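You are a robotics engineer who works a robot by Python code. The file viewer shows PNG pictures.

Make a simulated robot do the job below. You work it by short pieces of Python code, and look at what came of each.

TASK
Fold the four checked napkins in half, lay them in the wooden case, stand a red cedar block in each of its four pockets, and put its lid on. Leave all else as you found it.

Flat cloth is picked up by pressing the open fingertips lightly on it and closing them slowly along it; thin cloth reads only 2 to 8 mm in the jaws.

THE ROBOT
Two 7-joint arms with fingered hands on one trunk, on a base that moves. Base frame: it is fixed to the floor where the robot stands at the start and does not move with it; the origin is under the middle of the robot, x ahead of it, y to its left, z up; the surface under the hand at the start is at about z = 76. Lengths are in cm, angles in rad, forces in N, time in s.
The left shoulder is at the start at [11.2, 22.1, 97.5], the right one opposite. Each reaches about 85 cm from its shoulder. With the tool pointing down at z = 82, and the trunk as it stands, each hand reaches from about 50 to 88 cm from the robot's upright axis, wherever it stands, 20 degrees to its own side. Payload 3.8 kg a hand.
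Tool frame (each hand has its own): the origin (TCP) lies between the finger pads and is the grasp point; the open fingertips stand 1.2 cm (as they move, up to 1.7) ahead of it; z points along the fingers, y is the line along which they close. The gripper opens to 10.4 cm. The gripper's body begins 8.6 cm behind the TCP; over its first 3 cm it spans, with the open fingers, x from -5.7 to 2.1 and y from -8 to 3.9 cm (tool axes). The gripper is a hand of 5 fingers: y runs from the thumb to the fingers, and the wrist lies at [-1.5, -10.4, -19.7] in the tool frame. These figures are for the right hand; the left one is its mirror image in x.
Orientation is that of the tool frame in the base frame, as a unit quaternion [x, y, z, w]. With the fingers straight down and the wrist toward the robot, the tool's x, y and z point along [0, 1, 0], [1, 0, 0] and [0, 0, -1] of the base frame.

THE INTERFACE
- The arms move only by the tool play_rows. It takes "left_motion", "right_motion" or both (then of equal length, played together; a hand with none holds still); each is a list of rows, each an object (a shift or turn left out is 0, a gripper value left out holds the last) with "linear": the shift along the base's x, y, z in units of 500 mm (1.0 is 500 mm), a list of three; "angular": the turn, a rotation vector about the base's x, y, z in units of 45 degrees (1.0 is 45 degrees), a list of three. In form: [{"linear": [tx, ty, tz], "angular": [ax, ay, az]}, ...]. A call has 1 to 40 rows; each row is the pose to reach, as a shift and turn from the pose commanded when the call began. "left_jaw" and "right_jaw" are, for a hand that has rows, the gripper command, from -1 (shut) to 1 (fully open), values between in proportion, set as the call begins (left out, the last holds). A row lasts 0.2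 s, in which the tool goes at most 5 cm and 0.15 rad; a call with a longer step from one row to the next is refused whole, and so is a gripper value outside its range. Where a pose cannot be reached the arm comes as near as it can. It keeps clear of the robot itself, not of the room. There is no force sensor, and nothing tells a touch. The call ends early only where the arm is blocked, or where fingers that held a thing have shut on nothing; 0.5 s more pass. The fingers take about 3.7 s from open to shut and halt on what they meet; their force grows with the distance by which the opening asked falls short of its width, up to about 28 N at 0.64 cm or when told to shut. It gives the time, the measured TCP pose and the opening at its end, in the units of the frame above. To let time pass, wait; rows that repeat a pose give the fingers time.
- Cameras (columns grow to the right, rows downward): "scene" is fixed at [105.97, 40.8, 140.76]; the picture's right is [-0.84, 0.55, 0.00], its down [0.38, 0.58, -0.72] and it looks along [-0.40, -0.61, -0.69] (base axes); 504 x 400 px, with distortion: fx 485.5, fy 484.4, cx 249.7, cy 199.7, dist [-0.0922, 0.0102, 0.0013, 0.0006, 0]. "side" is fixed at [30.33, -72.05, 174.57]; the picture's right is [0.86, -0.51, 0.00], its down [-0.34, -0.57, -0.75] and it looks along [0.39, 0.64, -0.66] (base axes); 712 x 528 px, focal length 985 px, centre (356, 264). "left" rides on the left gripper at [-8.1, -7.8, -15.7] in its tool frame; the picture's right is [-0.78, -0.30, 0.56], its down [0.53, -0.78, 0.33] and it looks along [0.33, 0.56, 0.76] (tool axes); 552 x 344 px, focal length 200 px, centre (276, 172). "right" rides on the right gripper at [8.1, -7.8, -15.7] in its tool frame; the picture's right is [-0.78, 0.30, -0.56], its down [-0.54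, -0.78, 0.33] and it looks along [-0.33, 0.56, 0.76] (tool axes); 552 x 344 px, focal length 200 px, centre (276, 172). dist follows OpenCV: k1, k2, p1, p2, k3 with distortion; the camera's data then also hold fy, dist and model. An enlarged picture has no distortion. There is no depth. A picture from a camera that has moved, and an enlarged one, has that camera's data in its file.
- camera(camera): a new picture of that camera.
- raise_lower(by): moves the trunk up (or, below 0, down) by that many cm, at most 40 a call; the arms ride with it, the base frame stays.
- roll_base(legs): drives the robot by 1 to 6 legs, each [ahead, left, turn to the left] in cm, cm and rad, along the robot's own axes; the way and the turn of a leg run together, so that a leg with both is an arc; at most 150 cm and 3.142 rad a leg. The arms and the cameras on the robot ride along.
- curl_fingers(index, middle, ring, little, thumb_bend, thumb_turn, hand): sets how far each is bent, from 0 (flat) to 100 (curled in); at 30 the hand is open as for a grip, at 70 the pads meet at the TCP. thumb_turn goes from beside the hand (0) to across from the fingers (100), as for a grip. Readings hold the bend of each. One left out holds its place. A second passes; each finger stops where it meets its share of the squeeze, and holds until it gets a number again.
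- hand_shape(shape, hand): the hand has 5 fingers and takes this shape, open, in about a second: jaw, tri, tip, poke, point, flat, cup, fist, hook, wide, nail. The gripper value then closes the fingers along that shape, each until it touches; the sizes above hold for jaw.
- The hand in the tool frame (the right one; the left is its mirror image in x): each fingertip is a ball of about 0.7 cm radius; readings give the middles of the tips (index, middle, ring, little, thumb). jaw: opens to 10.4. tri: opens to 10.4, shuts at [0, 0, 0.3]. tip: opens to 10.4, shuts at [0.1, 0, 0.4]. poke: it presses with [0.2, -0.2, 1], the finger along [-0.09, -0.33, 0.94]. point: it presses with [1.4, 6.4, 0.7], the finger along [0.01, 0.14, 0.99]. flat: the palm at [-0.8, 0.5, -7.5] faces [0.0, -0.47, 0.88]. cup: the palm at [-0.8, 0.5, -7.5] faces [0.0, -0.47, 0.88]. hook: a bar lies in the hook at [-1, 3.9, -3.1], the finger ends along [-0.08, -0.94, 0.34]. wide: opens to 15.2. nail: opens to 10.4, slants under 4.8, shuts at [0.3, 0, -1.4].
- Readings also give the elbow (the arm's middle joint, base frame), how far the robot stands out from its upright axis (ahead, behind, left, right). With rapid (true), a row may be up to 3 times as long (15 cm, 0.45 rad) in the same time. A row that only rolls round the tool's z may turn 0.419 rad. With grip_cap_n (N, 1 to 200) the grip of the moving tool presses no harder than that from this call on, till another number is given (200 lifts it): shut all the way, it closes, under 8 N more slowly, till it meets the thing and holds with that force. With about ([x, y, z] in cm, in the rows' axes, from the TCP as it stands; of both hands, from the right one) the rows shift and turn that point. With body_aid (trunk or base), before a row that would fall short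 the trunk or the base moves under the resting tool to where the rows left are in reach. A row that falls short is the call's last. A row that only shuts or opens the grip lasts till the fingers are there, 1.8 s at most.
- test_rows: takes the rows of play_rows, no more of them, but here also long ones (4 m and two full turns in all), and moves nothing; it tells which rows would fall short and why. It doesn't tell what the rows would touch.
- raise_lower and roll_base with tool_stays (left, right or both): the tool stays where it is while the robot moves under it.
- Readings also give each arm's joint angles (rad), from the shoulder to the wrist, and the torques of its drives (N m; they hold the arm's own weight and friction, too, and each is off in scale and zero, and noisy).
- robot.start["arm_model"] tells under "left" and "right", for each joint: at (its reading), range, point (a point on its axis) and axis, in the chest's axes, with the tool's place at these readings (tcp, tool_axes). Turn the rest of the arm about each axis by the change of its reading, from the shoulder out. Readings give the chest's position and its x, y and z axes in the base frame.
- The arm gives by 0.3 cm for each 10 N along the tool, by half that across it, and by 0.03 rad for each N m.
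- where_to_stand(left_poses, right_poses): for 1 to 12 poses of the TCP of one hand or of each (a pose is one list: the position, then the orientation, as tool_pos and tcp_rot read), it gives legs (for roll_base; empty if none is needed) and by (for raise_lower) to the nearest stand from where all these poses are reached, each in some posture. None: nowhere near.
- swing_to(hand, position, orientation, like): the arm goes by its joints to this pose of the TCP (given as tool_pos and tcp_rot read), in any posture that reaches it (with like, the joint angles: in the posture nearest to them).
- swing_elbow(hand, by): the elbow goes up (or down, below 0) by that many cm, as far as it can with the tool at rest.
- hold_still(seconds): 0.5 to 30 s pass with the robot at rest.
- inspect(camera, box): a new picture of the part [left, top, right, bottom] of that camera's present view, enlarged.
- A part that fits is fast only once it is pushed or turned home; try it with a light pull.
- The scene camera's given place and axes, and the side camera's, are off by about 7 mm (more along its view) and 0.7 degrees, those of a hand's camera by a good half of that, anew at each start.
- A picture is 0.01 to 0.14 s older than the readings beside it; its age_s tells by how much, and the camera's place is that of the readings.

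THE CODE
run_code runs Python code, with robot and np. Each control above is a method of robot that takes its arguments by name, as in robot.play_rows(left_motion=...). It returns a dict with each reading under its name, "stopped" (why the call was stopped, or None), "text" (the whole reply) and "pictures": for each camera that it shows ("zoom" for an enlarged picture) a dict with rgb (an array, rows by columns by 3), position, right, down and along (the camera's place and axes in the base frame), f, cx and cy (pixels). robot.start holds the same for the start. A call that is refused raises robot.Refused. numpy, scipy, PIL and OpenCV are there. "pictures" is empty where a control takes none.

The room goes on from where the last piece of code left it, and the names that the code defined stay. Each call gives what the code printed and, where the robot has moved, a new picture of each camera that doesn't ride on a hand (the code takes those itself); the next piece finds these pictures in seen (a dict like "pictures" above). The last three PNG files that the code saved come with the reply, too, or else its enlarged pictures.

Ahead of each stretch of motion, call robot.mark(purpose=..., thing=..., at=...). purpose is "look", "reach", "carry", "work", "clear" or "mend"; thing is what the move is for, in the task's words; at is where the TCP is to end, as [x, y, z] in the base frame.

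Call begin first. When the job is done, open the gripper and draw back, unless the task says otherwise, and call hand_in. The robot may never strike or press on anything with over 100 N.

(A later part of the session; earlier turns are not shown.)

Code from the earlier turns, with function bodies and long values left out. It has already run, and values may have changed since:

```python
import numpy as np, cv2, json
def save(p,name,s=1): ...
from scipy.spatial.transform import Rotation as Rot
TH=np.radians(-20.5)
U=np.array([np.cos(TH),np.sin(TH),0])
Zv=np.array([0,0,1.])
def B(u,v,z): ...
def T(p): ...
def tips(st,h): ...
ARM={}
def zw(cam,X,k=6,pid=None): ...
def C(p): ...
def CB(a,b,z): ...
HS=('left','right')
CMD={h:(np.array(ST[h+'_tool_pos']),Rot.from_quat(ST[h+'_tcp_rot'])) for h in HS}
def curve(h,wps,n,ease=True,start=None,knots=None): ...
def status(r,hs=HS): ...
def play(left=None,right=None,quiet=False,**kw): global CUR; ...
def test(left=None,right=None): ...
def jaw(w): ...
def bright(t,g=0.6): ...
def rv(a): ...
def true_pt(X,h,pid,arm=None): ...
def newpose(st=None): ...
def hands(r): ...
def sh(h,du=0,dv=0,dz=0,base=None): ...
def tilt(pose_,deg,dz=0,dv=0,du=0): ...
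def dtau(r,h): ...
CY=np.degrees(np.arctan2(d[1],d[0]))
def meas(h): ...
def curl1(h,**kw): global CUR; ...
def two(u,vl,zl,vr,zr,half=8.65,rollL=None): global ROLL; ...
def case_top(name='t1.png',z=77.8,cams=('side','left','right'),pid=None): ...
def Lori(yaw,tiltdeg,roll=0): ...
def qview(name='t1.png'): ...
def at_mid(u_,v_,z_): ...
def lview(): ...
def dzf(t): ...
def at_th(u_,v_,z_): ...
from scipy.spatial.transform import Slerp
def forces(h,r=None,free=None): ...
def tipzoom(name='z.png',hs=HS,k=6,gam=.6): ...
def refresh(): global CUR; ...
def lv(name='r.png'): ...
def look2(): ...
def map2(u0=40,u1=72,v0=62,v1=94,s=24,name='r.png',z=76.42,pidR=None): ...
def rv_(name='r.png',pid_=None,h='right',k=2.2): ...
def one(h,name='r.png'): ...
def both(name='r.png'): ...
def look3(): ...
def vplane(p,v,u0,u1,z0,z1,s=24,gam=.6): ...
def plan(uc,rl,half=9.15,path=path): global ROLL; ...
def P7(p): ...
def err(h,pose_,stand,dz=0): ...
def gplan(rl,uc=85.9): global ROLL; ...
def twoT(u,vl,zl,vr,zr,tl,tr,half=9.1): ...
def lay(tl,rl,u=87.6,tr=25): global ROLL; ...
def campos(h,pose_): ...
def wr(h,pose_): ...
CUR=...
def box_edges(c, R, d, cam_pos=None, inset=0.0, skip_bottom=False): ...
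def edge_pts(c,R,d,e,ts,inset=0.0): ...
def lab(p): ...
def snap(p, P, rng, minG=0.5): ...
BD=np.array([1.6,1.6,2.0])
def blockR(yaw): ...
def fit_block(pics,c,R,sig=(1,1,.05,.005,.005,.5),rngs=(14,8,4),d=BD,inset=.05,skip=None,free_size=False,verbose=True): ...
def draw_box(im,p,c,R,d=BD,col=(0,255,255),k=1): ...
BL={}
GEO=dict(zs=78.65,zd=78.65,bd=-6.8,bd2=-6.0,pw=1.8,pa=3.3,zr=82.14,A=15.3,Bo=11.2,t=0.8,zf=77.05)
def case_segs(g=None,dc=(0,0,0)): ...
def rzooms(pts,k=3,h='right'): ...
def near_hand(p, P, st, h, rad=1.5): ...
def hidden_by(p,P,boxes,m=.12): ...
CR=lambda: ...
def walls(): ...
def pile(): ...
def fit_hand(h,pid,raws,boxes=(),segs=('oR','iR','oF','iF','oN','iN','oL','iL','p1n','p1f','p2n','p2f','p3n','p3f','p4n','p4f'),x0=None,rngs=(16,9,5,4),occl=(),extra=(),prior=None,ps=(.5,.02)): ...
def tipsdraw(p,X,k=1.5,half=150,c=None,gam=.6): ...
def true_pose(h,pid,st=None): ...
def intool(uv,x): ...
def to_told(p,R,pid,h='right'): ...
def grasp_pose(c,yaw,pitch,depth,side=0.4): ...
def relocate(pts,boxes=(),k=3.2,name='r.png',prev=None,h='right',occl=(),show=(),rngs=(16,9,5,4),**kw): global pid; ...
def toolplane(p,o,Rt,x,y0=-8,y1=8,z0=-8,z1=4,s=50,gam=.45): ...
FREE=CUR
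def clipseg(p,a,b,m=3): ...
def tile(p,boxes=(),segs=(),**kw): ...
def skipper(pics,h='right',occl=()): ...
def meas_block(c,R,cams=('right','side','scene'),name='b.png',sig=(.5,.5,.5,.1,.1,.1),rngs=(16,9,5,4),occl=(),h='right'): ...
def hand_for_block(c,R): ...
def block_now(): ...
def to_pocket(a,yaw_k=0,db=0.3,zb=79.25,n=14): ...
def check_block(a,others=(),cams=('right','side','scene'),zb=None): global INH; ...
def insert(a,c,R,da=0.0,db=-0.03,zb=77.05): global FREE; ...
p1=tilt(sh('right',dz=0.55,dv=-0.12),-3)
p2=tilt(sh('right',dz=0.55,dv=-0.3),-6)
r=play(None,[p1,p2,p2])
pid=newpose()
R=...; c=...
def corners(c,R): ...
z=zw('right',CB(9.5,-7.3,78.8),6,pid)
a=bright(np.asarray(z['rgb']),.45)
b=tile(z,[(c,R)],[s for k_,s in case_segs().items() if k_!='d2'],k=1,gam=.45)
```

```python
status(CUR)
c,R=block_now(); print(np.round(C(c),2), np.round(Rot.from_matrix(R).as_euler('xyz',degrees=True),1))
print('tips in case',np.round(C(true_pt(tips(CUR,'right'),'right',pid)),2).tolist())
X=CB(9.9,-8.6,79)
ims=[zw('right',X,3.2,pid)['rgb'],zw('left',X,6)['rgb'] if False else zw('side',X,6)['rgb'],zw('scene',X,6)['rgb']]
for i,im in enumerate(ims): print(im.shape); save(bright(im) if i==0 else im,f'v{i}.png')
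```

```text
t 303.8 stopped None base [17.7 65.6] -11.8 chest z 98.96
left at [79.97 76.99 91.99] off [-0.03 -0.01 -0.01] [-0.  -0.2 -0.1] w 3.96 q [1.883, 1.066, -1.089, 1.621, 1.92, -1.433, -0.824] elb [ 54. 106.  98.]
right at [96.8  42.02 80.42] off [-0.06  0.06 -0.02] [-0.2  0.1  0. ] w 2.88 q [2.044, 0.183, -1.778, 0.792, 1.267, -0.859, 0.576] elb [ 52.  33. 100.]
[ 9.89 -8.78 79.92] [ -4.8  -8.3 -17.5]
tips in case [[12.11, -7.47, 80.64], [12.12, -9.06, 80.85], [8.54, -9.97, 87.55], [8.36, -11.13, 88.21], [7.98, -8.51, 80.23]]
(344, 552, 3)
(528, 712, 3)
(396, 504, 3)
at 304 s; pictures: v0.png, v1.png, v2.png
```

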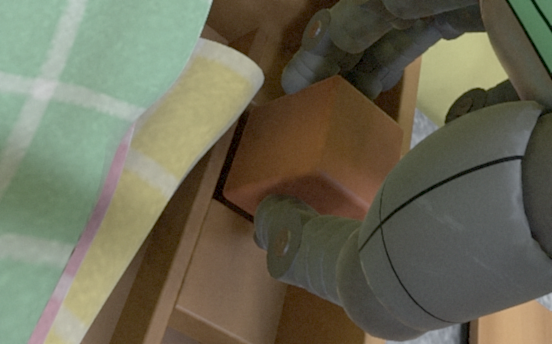

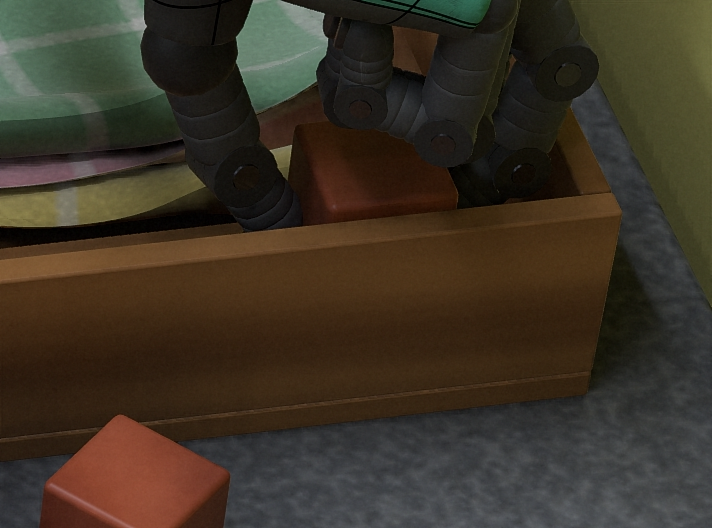

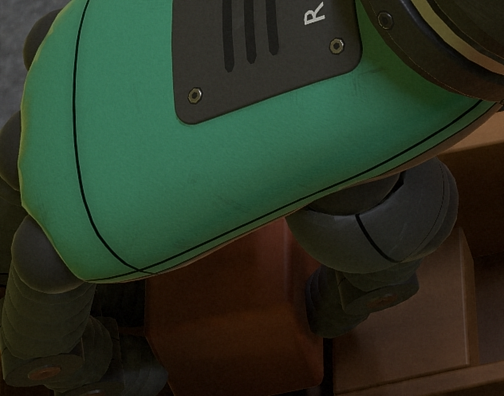

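```python
robot.mark(purpose='carry',thing='red cedar block',at=list(map(float,CMD['right'][0]+B(-.07,.05,-.75))))
FREE=CUR
r=play(None,[sh('right',-.07,.05,-.25),sh('right',-.07,.05,-.5),sh('right',-.07,.05,-.75)])
forces('right')
print('tips in case',np.round(C(true_pt(tips(CUR,'right'),'right',pid)),2)[[0,1,4]].tolist())
X=CB(9.9,-8.6,79)
ims=[zw('right',X,3.2,pid)['rgb'],zw('side',X,6)['rgb'],zw('scene',X,6)['rgb']]
for i,im in enumerate(ims): save(bright(im) if i!=1 else im,f'v{i}.png')
```

```text
t 304.8 stopped None base [17.7 65.6] -11.8 chest z 98.97
left at [79.96 76.96 91.98] off [-0.04 -0.04 -0.02] [-0.  -0.2 -0.1] w 3.96 q [1.881, 1.066, -1.091, 1.621, 1.92, -1.433, -0.826] elb [ 54. 106.  98.]
right at [96.75 42.01 79.77] off [-0.04  0.    0.08] [-0.1 -0.  -0.1] w 2.88 q [2.032, 0.183, -1.78, 0.794, 1.255, -0.85, 0.588] elb [ 52.  33. 100.]
   right thumb/fingers N [10.4 -7.7] dt [-1.88 -0.43  0.27  0.61  0.24  0.13  0.  ] res [-0.35 -0.4   0.86  0.44  0.21  0.1  -0.03] off z 0.08 tips z [79.57 79.78 79.18]
tips in case [[12.07, -7.48, 79.99], [12.07, -9.08, 80.2], [7.93, -8.51, 79.57]]
at 305 s; pictures: scene, side, v0.png, v1.png, v2.png
```

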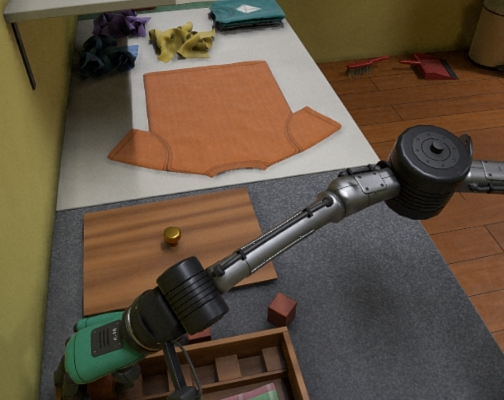

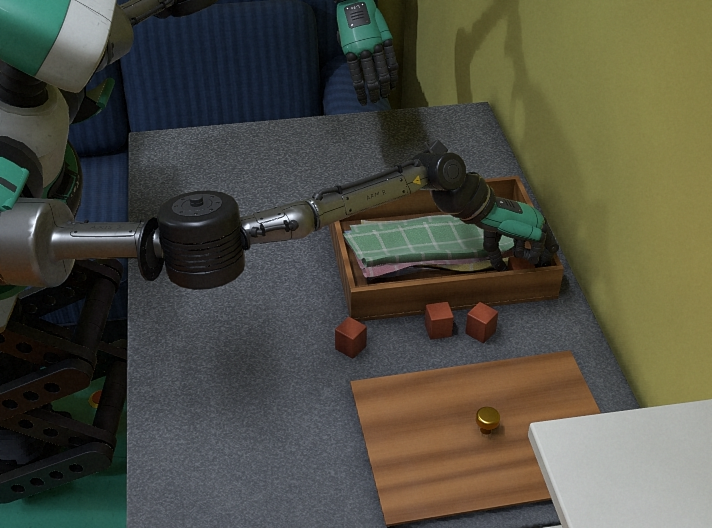

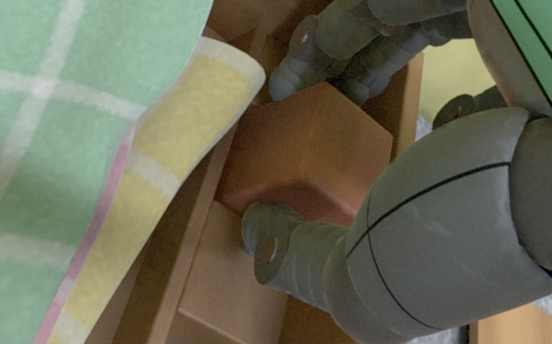

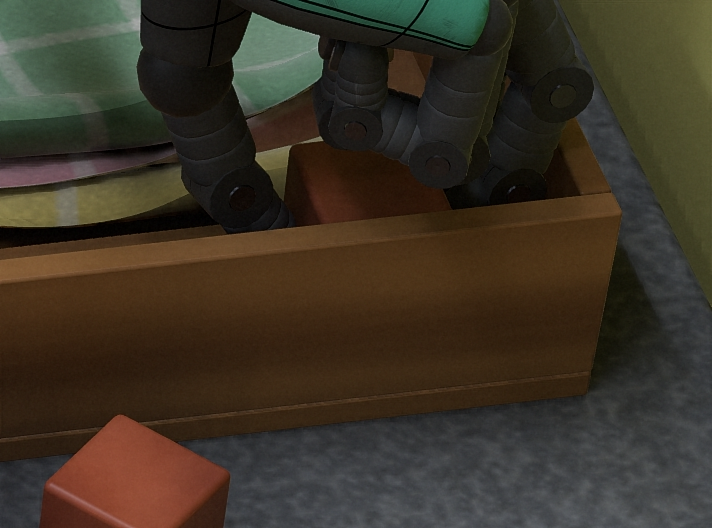

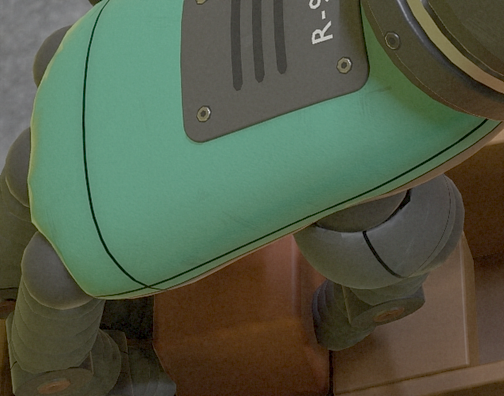

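```python
robot.mark(purpose='clear',thing='red cedar block',at=list(map(float,CMD['right'][0])))
r=play(None,[sh('right')],right_jaw=jaw(3.6))
forces('right')
print('tips in case',np.round(C(true_pt(tips(CUR,'right'),'right',pid)),2)[[0,1,4]].tolist())
X=CB(9.9,-8.6,79)
cc=CB(9.9,-8.66,79.05); Rb=blockR(CY)
ps=[zw('right',X,3.2,pid),zw('side',X,6),zw('scene',X,6)]
for i,p in enumerate(ps): save(tile(p,[(cc,Rb)],[],k=1.0),f'v{i}.png')
```

```text
t 306.1 stopped None base [17.7 65.6] -11.8 chest z 98.98
left at [79.95 76.95 91.98] off [-0.05 -0.05 -0.02] [-0.  -0.2 -0.1] w 3.96 q [1.881, 1.066, -1.091, 1.621, 1.92, -1.433, -0.826] elb [ 54. 106.  98.]
right at [96.78 41.92 79.78] off [-0.01 -0.09  0.09] [-0.1 -0.  -0.2] w 3.5 q [2.032, 0.185, -1.78, 0.791, 1.257, -0.852, 0.586] elb [ 52.  33. 100.]
   right thumb/fingers N [ 6.6 -2.9] dt [-2.52 -1.19  0.02  1.92  0.58  0.04  0.08] res [-0.12 -1.14  0.96  1.62  0.45  0.23  0.08] off z 0.09 tips z [79.6  79.87 79.17]
tips in case [[12.38, -7.58, 80.02], [12.47, -9.26, 80.3], [7.48, -8.49, 79.56]]
at 306 s; pictures: scene, side, v0.png, v1.png, v2.png
```

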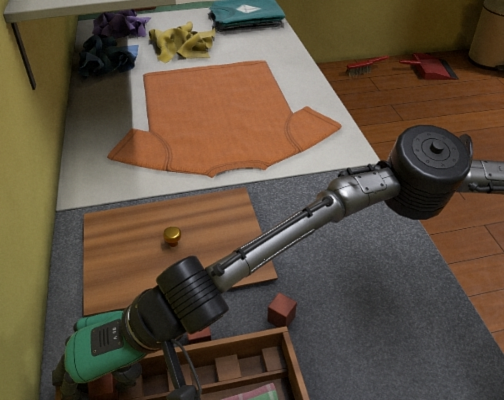

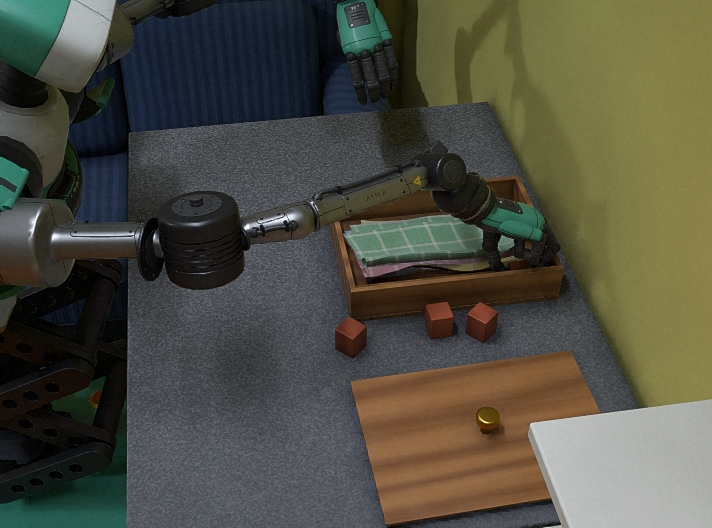

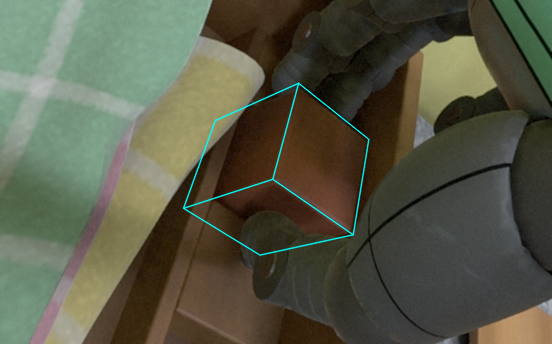

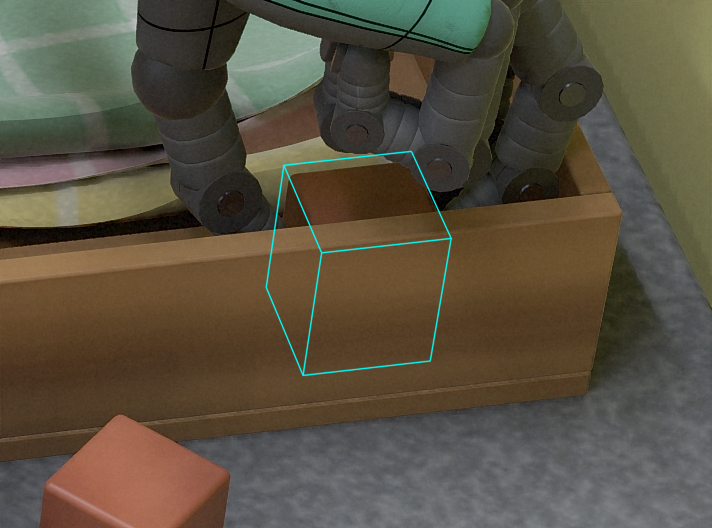

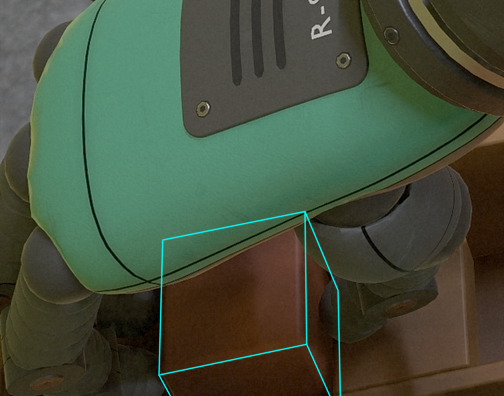

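```python
PK={9.9:(CB(9.9,-8.72,79.05),blockR(CY))}
for n in ['b3','b2','b1']:
    c,R=BL[n]; print(n,np.round(T(c),2),np.round(Rot.from_matrix(R).as_euler('xyz',degrees=True)-[0,0,np.degrees(TH)],1))
c,R=BL['b3']
c3,R3=meas_block(c,R,cams=('side',),sig=(.3,.3,.001,.001,.001,.1))
print(np.round(T(c3),2),np.round(Rot.from_matrix(R3).as_euler('xyz',degrees=True)-[0,0,np.degrees(TH)],1))
g=to_told(*grasp_pose(c,-48.9,2,1.0),pid)
p0,R0=CMD['right']
hov=(g[0]+3.3*Zv,g[1])
S_=Slerp([0,1],Rot.concatenate([R0,g[1]]))
w=[(p0+2.5*Zv,R0),(p0+5.2*Zv+B(-.2,-.2,0),S_(.05)),(p0*.5+hov[0]*.5+(86.0-p0[2]*.5-hov[0][2]*.5)*Zv,S_(.55)),(hov[0]+2.0*Zv,S_(.97)),hov]
rows=curve('right',w,14)
for p,r_ in rows: print(np.round(T(p),2),round(np.degrees((r_*R0.inv()).magnitude()),1))
test(None,rows)
```

```text
b3 [89.29 35.77 78.16] [ 0.1 -0.  41.1]
b2 [83.5  37.17 78.15] [ 0.1 -0.2  1.6]
b1 [70.85 36.06 78.15] [ 0.1  0.  42.9]
block [89.28 35.75 78.16] rpy [ 0.1 -0.1 40.8] half [1.6 1.6 2. ] n 81 med 0.37
[89.28 35.75 78.16] [ 0.1 -0.1 40.8]
[96.79 42.01 80.62] 0.0
[96.79 42.01 82.02] 0.0
[96.7  41.92 84.09] 1.5
[96.45 41.67 85.09] 4.7
[95.89 41.12 85.49] 10.1
[95.04 40.29 85.78] 15.7
[94.03 39.3  85.95] 21.6
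[93.04 38.34 86.  ] 27.4
[91.87 37.19 85.87] 33.1
[90.62 35.97 85.54] 38.4
[89.72 35.09 85.06] 43.2
[89.36 34.74 84.51] 47.3
[89.35 34.73 83.52] 48.9
[89.35 34.73 82.4 ] 49.5
at 306 s; pictures: scene, side, b.png
```

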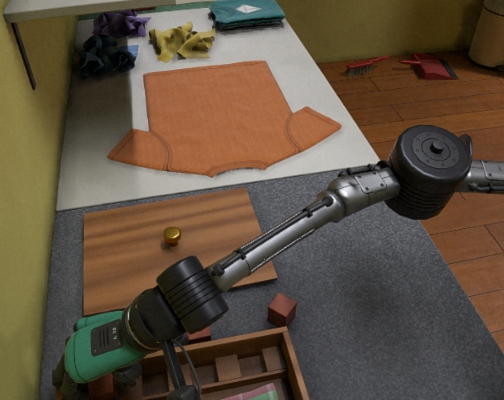

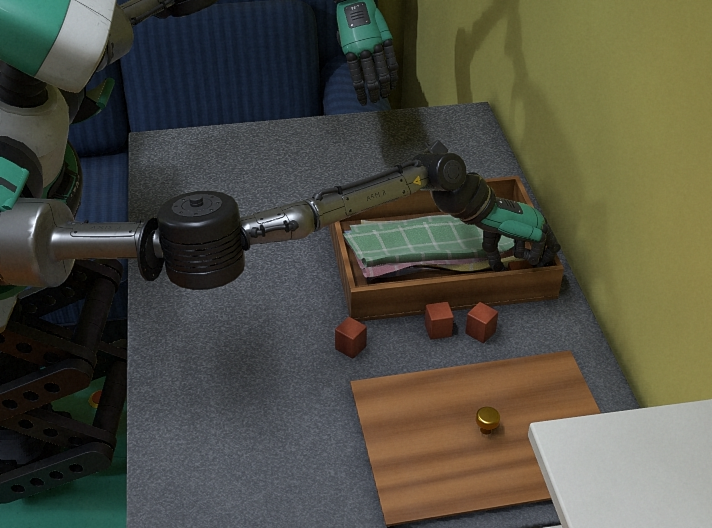

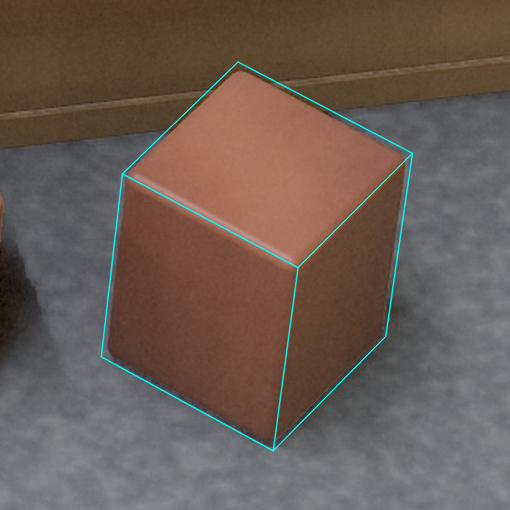

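```python
t=test(None,rows); print(t[:400])
if 'short' not in t or 'no row' in t.lower() or 'all' in t.lower():
    robot.mark(purpose='reach',thing='red cedar block',at=list(map(float,g[0])))
    r=play(None,rows)
    BL['b3']=(c3,R3)
    raws=relocate([c3,CB(3,-9,80.5),BL['b2'][0]],[BL['b3'],BL['b2']],show=[PK[9.9]])
    print(np.round(T(true_pt(tips(CUR,'right'),'right',pid))[[0,1,4]],2).tolist())
```

```text
every row is in reach
right fingertips at the last pose, as now bent (base frame): [[97.5, -0.8, 82.1], [95.9, -1.4, 82.1], [93.3, 0.9, 89.0], [92.1, 0.7, 89.5], [95.0, 3.6, 82.2]]
t 309.5 stopped None base [17.7 65.6] -11.8 chest z 98.97
left at [79.96 76.96 92.  ] off [-0.04 -0.04 -0.  ] [-0.  -0.2 -0.1] w 3.96 q [1.883, 1.066, -1.091, 1.621, 1.92, -1.433, -0.826] elb [ 54. 106.  98.]
right at [89.28 34.64 82.42] off [-0.06 -0.08  0.02] [-0.3 -0.1 -0.1] w 3.52 q [2.173, 0.304, -1.873, 1.014, 1.21, -1.372, 1.435] elb [ 51.  30. 103.]
right tcp off [0.21 1.02 0.51] rot [-0.81 -0.09  0.98] n 372 med px 0.49
[[91.79, 34.38, 82.64], [90.61, 33.16, 82.6], [87.83, 37.57, 82.56]]
at 309 s; pictures: scene, side, r.png
```

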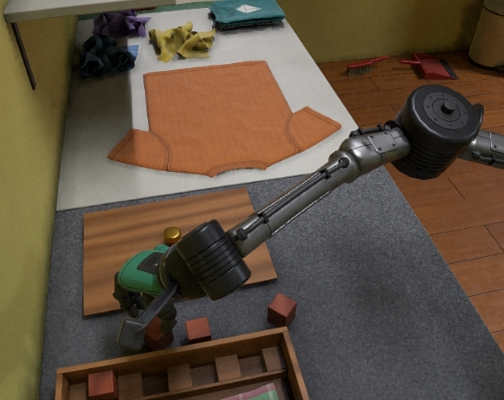

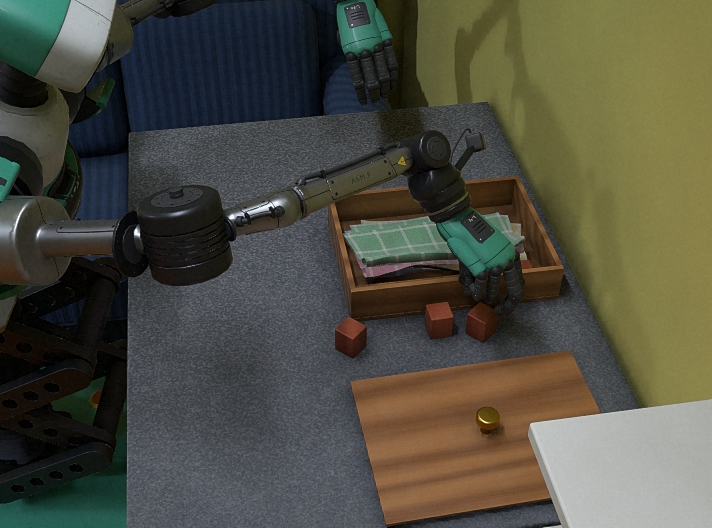

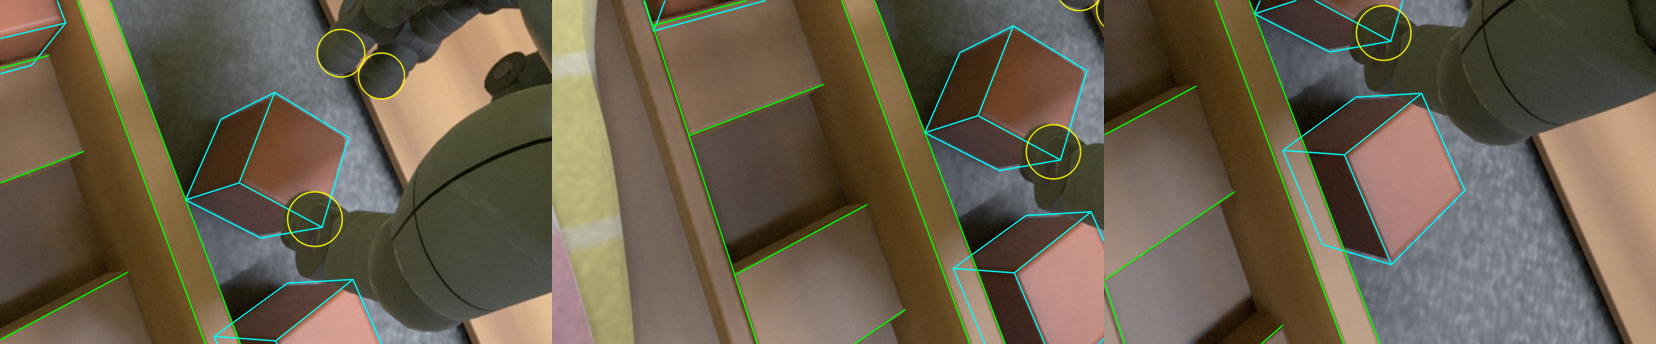

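```python
g=to_told(*grasp_pose(c3,40.9-90,1,1.05),pid)
print(np.round(T(g[0]),2))
p0,R0=CMD['right']
rows=curve('right',[(g[0]+2.0*Zv,g[1]),g],6)
r=play(None,rows,right_jaw=jaw(4.3))
Xt=true_pt(tips(CUR,'right'),'right',pid); print('tips in block',np.round((Xt-c3)@R3,2)[[0,1,4]].tolist())
r=play(None,[g],right_jaw=-1,grip_cap_n=8)
Xt=true_pt(tips(CUR,'right'),'right',pid); print('tips in block',np.round((Xt-c3)@R3,2)[[0,1,4]].tolist())
raws=relocate([c3,CB(3,-9,80.5),BL['b2'][0]],[BL['b2']],show=[PK[9.9],BL['b3']],occl=[(c3,R3,BD+.25)])
c,R=meas_block(c3,R3,cams=('right','side'),sig=(.3,.3,.1,.05,.05,.1))
```

```text
[89.37 35.   78.95]
t 311.1 stopped None base [17.7 65.6] -11.8 chest z 98.97
left at [79.97 76.95 91.98] off [-0.03 -0.05 -0.02] [-0.  -0.2 -0.1] w 3.96 q [1.881, 1.066, -1.091, 1.621, 1.92, -1.433, -0.826] elb [ 54. 106.  98.]
right at [89.31 34.98 78.96] off [-0.06 -0.02  0.01] [-0.  -0.1 -0.1] w 4.21 q [2.114, 0.309, -1.869, 1.016, 1.189, -1.33, 1.461] elb [ 51.  30. 102.]
tips in block [[1.2, -2.9, 0.95], [-0.6, -2.87, 0.96], [0.26, 2.89, 0.94]]
t 312.6 stopped None base [17.7 65.6] -11.8 chest z 98.97
left at [79.98 76.95 91.97] off [-0.02 -0.05 -0.03] [-0.  -0.2 -0.1] w 3.96 q [1.881, 1.066, -1.091, 1.621, 1.92, -1.433, -0.826] elb [ 54. 106.  98.]
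right at [89.31 34.99 78.97] off [-0.06 -0.01  0.02] [-0.1 -0.2 -0.1] w 2.9 q [2.114, 0.309, -1.869, 1.016, 1.189, -1.33, 1.461] elb [ 51.  30. 102.]
tips in block [[1.23, -2.08, 0.94], [-0.65, -2.22, 1.06], [0.33, 2.09, 0.96]]
right tcp off [0.23 1.01 0.45] rot [-0.81  0.21  0.85] n 137 med px 0.46
block [89.21 35.81 78.2 ] rpy [-0.2  0.9 42.2] half [1.6 1.6 2. ] n 75 med 0.24
at 313 s; pictures: scene, side, r.png, b.png
```

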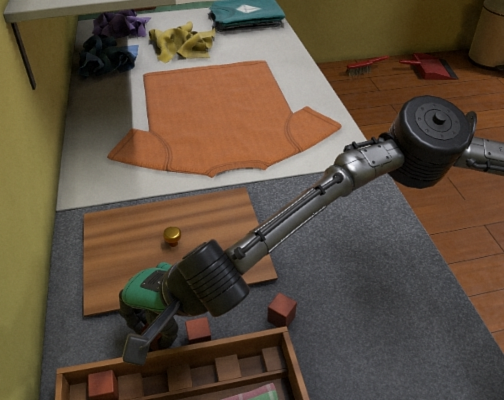

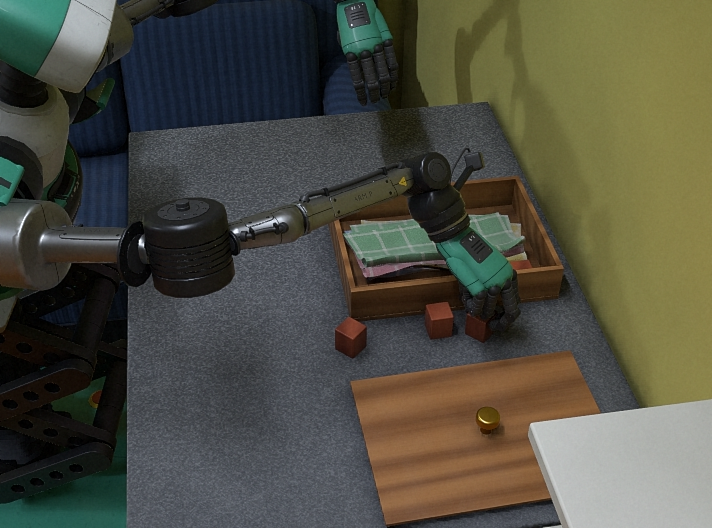

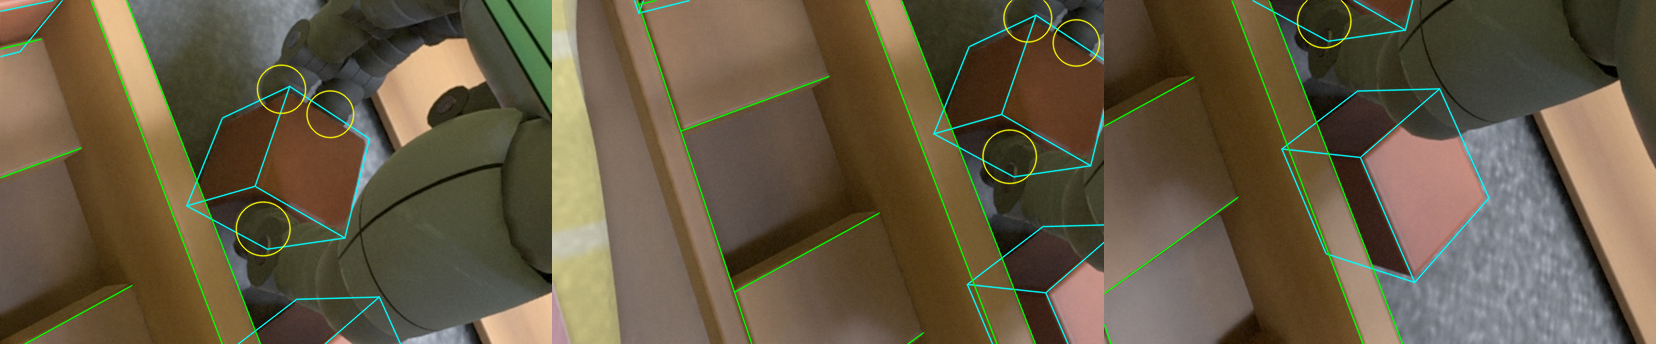

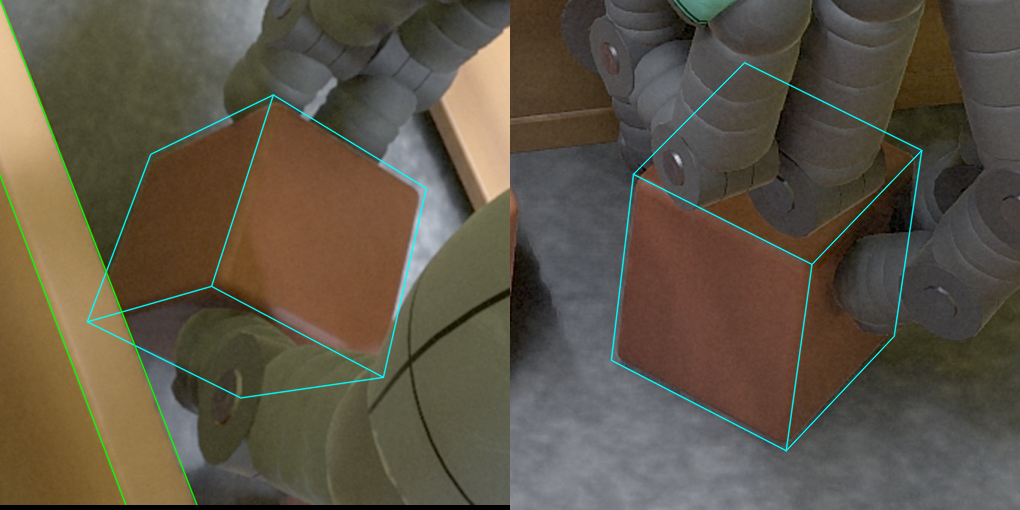

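```python
o,Rt=true_pose('right',pid); INH=((c-o)@Rt,Rt.T@R); print(np.round(INH[0],2))
rows,end=to_pocket(3.3,yaw_k=1,db=0.1,zb=79.25)
t=test(None,rows); print(t[:300])
for p,r_ in rows:
    o_=true_pt(p,'right',pid); Rt_=rv(ARM['right',pid][3:])@r_.as_matrix(); cc=o_+Rt_@INH[0]; cs=C(corners(cc,Rt_@INH[1]))
    print(np.round(C(cc),2),'zmin',cs[:,2].min().round(2),'b',cs[:,1].min().round(2),cs[:,1].max().round(2))
```

```text
[-0.38 -0.09  1.22]
every row is in reach
right fingertips at the last pose, as now bent (base frame): [[101.7, 8.3, 81.7], [101.1, 6.6, 81.8], [97.6, 6.3, 88.0], [97.1, 5.3, 88.6], [97.5, 9.2, 81.7]]
bottom corners [[2.2, -18.25, 77.19], [0.02, -15.91, 77.19], [4.54, -16.07, 77.14], [2.36, -13.73, 77.15]]
Traceback (most recent call last):
  File "code183", line 6, in <module>
    o_=true_pt(p,'right',pid); Rt_=rv(ARM['right',pid][3:])@r_.as_matrix(); cc=o_+Rt_@INH[0]; cs=C(corners(cc,Rt_@INH[1]))
                                                                                                 ~^^^^^^^^^^^^^^^^^^^^^^^^
  File "code9", line 15, in C
    def C(p): p=np.asarray(p)-CC0; return np.stack([p@CU,p@CV,p[...,2]],-1)
                ~~~~~~~~~~~~~^~~~
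TypeError: unsupported operand type(s) for -: 'NoneType' and 'float'
at 313 s; pictures: scene, side
```

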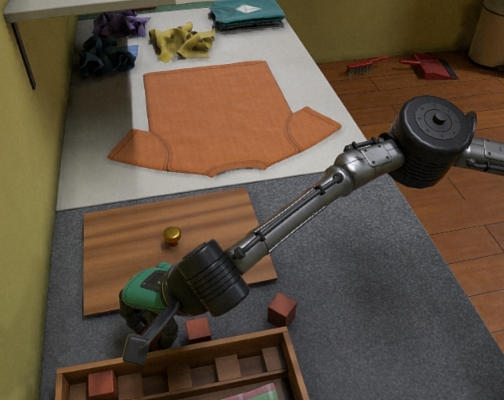

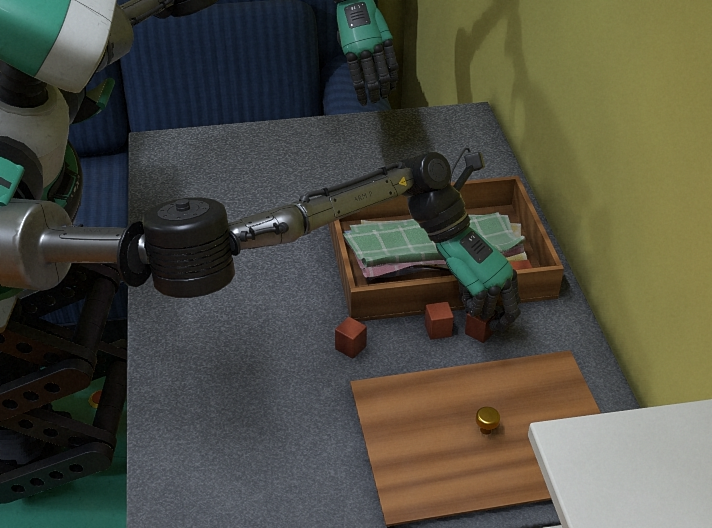

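```python
def box8(c,R,hd=None):
    hd=BD if hd is None else hd
    s=np.array([[i,j,k] for k in(-1,1) for i in(-1,1) for j in(-1,1)]); return c+(s*hd)@R.T
def trace(rows):
    for p,r_ in rows:
        o_=true_pt(p,'right',pid); Rt_=rv(ARM['right',pid][3:])@r_.as_matrix(); cc=o_+Rt_@INH[0]; cs=C(box8(cc,Rt_@INH[1]))
        print(np.round(C(cc),2),'zmin',cs[:,2].min().round(2),'b',cs[:,1].min().round(2),cs[:,1].max().round(2))
trace(rows)
```

```text
[  2.3  -15.97  79.17] zmin 77.14 b -18.25 -13.69
[  2.31 -15.95  80.56] zmin 78.53 b -18.23 -13.67
[  2.33 -15.86  82.17] zmin 80.14 b -18.15 -13.58
[  2.41 -15.24  84.09] zmin 82.06 b -17.51 -12.96
[  2.5  -14.37  85.19] zmin 83.17 b -16.61 -12.12
[  2.6  -13.58  85.35] zmin 83.33 b -15.77 -11.38
[  2.7  -12.74  85.48] zmin 83.46 b -14.86 -10.62
[  2.81 -11.84  85.56] zmin 83.55 b -13.86 -9.82
[  2.92 -10.89  85.6 ] zmin 83.59 b -12.8 -8.98
[ 3.03 -9.91 85.61] zmin 83.6 b -11.7 -8.12
[ 3.16 -8.73 85.08] zmin 83.08 b -10.4 -7.07
[ 3.2  -8.31 83.55] zmin 81.55 b -9.91 -6.71
[ 3.2  -8.37 82.18] zmin 80.18 b -9.97 -6.77
[ 3.2  -8.45 81.14] zmin 79.14 b -10.05 -6.85
at 313 s; pictures: none, as the robot has not moved
```

```python
rows,end=to_pocket(3.3,yaw_k=1,db=0.15,zb=79.3,n=16)
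robot.mark(purpose='carry',thing='red cedar block',at=list(map(float,end[0])))
r=play(None,rows)
c,R=check_block(3.3,others=[PK[9.9]])
print(np.round(C(box8(c,R))[:4],2).tolist())
```

```text
t 316.3 stopped None base [17.7 65.6] -11.8 chest z 98.88
left at [79.97 76.94 91.98] off [-0.03 -0.06 -0.02] [-0.  -0.2 -0.1] w 3.96 q [1.885, 1.066, -1.089, 1.623, 1.92, -1.435, -0.824] elb [ 54. 106.  98.]
right at [90.23 42.55 82.12] off [ 0.01 -0.13  0.04] [ 0.2 -0.1 -0. ] w 2.65 q [2.103, 0.415, -1.719, 1.154, 1.353, -1.0, 0.705] elb [ 49.  27. 102.]
right tcp off [0.12 1.06 0.32] rot [-1.3  -0.11  0.53] n 70 med px 0.73
block [90.27 43.32 81.18] rpy [ 0.1 -3.  88.7] half [1.6 1.6 2. ] n 117 med 0.79
bottom centre in case [ 3.21 -8.37 79.18] error [-0.09  0.23] in hand [-0.3  -0.09  1.26]
tips in case [[5.4, -7.33, 82.06], [5.42, -9.1, 82.13], [1.2, -8.1, 82.09]]
[[4.79, -9.98, 79.09], [1.59, -9.95, 79.1], [4.82, -6.78, 79.26], [1.62, -6.76, 79.26]]
at 316 s; pictures: scene, side, r.png, b.png
```

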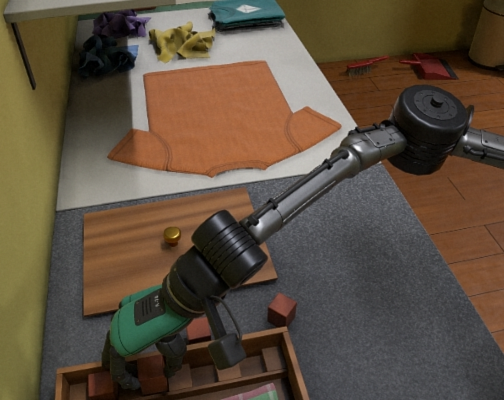

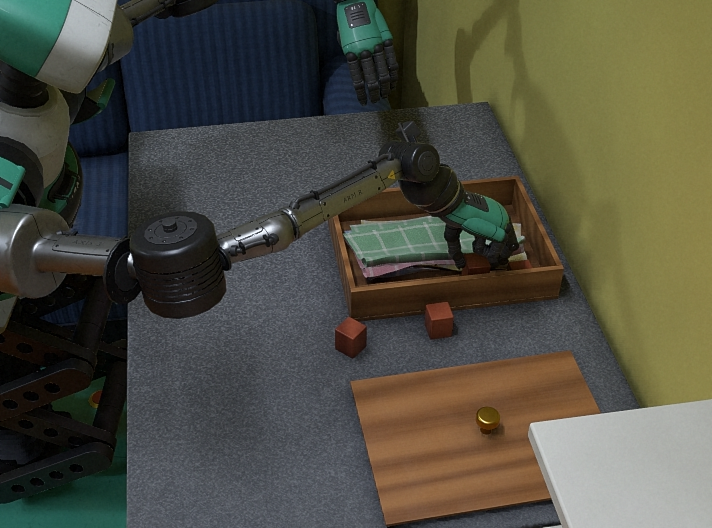

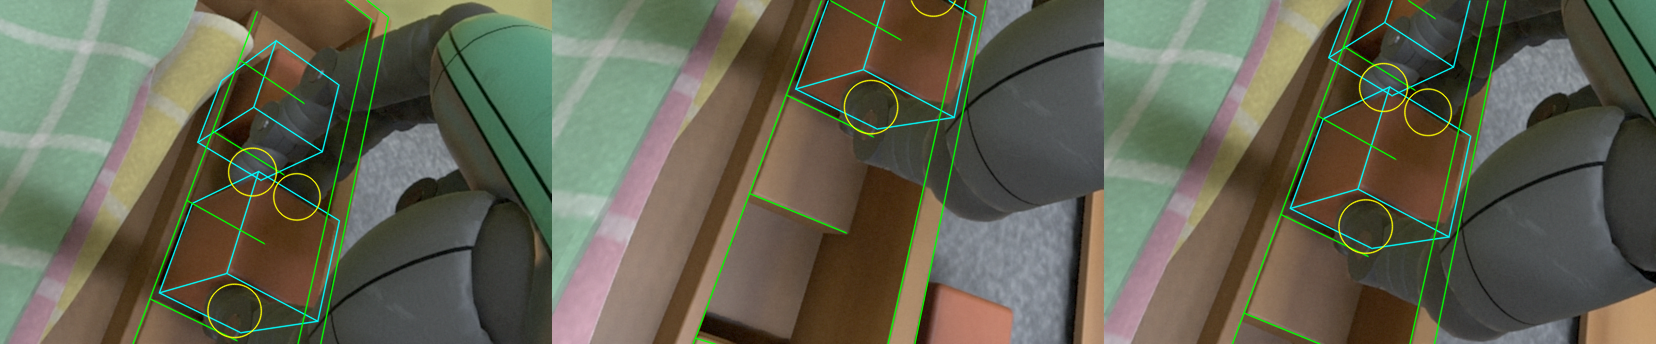

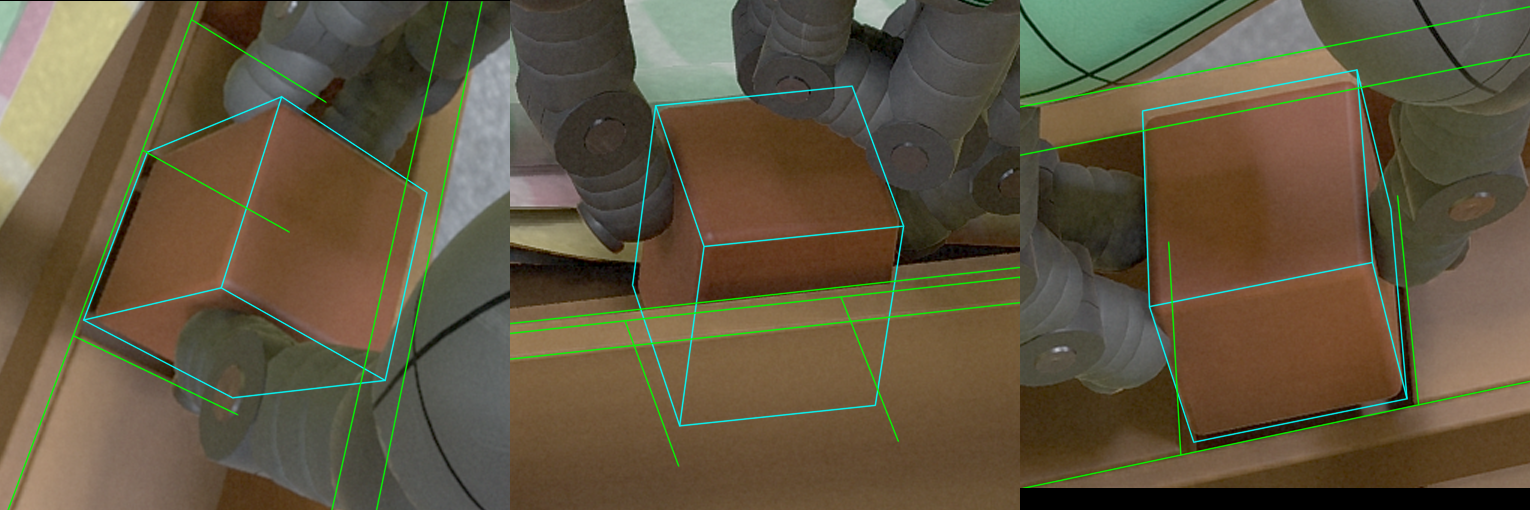

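```python
def meas_block2(c,R,cams=('right','side','scene'),name='b.png',sig=(.3,.3,.3,.06,.06,.06),rngs=(9,5,4),occl=(),h='right',inset=.12):
    ps=[zw(cm,c,4 if cm in HS else 6,pid if cm==h else None) for cm in cams]
    sk=skipper(ps,h,occl); zc_=c[2]
    c,R=fit_block(ps,c,R,sig=sig,rngs=rngs,inset=inset,skip=lambda i,P,e: sk(i,P,e)|(P[:,2]<zc_-1.6))
    ims=[tile(p,[(c,R)],[s for k_,s in case_segs().items() if k_!='d2'],X=c,half=170,k=1.5,gam=.6) for p in ps]; save(np.hstack(ims),name)
    print('bottom',np.round(C(box8(c,R))[:4],2).tolist(),'centre',np.round(C(c-2*R[:,2]),2)); return c,R
oc=[(*PK[9.9],BD)]+pile()
for ins in (.05,.12):
    c2,R2=meas_block2(c,R,occl=oc,inset=ins)
```

```text
block [90.28 43.29 81.17] rpy [ 0.2 -2.3 88. ] half [1.6 1.6 2. ] n 88 med 0.97
bottom [[4.77, -10.05, 79.09], [1.57, -9.98, 79.11], [4.84, -6.85, 79.23], [1.64, -6.79, 79.24]] centre [ 3.21 -8.42 79.17]
block [90.37 43.27 81.27] rpy [-0.9 -1.5 88.1] half [1.6 1.6 2. ] n 91 med 0.91
bottom [[4.91, -10.1, 79.25], [1.71, -10.04, 79.2], [4.97, -6.9, 79.34], [1.77, -6.84, 79.29]] centre [ 3.34 -8.47 79.27]
at 316 s; pictures: b.png
```

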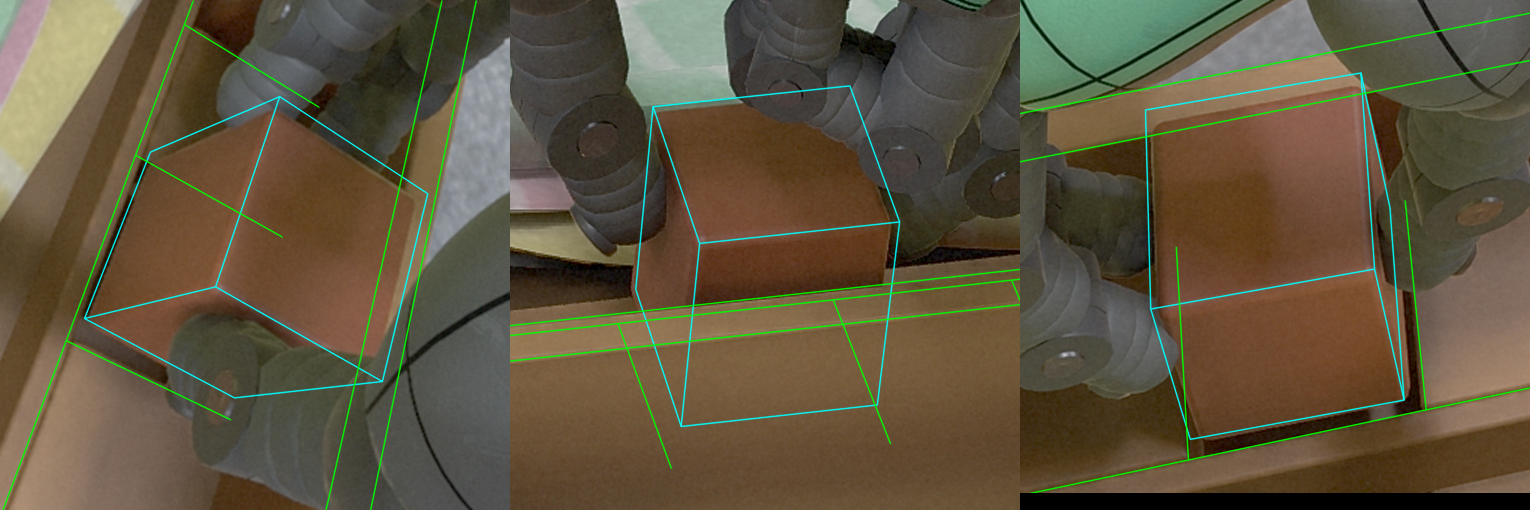

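```python
def insert2(a,c,R,b=-8.68,zb=77.1,bias=(0,-.05),gain=1.0):
    global FREE
    Rb=blockR(CY); k=np.round((Rot.from_matrix(Rb.T@R).as_euler('xyz')[2])/(np.pi/2)); Rb=Rb@Rot.from_euler('z',k*np.pi/2).as_matrix()
    dR=Rot.from_rotvec(gain*Rot.from_matrix(Rb@R.T).as_rotvec()); o,Rt=true_pose('right',pid,CUR)
    p0=np.array(CUR['right_tool_pos']); R0=Rot.from_quat(CUR['right_tcp_rot']); bot=c-2*R[:,2]
    def at(z,ex=0): return (p0+(CB(a,b,z)+dR.apply(o-bot)-o)+B(*bias,0)+ex,dR*R0)
    def where():
        o1,Rt1=true_pose('right',pid,CUR); return C(o1+Rt1@Rt.T@(bot-o))
    z0=bot[2]
    r=play(None,[at((z0+78.85)/2),at(78.85)],quiet=True); w_=where(); print('above divider: foot at',np.round(w_,2)); FREE=r
    e=np.array([a,b])-w_[:2]; ex=np.zeros(3)
    if np.abs(e).max()>.08: ex=B(e[0],e[1],0); print('extra',np.round(e,2))
    r=play(None,[at(78.65,ex),at(78.3,ex),at(77.7,ex),at(77.25,ex),at(zb,ex)]); print('foot at',np.round(where(),2)); forces('right'); return r
cm=(c2+c)/2
r=insert2(3.3,cm,R2,gain=.8)
X=CB(3.3,-8.68,79.05); Rb=blockR(CY)
ps=[zw('right',X,4,pid),zw('side',X,6),zw('scene',X,6)]
save(np.hstack([tile(p,[(X,Rb)],[],X=X,half=170,k=1.5,gam=.6) for p in ps]),'b.png')
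```

```text
above divider: foot at [ 3.27 -8.75 78.88]
t 318.5 stopped None base [17.7 65.6] -11.8 chest z 98.94
left at [79.98 76.95 91.98] off [-0.02 -0.05 -0.02] [-0.  -0.2 -0.1] w 3.96 q [1.883, 1.066, -1.089, 1.621, 1.92, -1.433, -0.826] elb [ 54. 106.  98.]
right at [90.32 42.28 79.96] off [ 0.05 -0.06 -0.03] [-0.  -0.  -0.2] w 2.74 q [2.082, 0.403, -1.752, 1.134, 1.354, -0.972, 0.688] elb [ 50.  28. 101.]
foot at [ 3.36 -8.83 77.08]
   right thumb/fingers N [ 0.9 -1.1] dt [ 0.37  0.89 -0.02  0.35 -0.06  0.03 -0.03] res [ 0.21  0.89 -0.11  0.37 -0.03 -0.02 -0.03] off z -0.03 tips z [79.55 79.62 79.64]
at 319 s; pictures: scene, side, b.png
```

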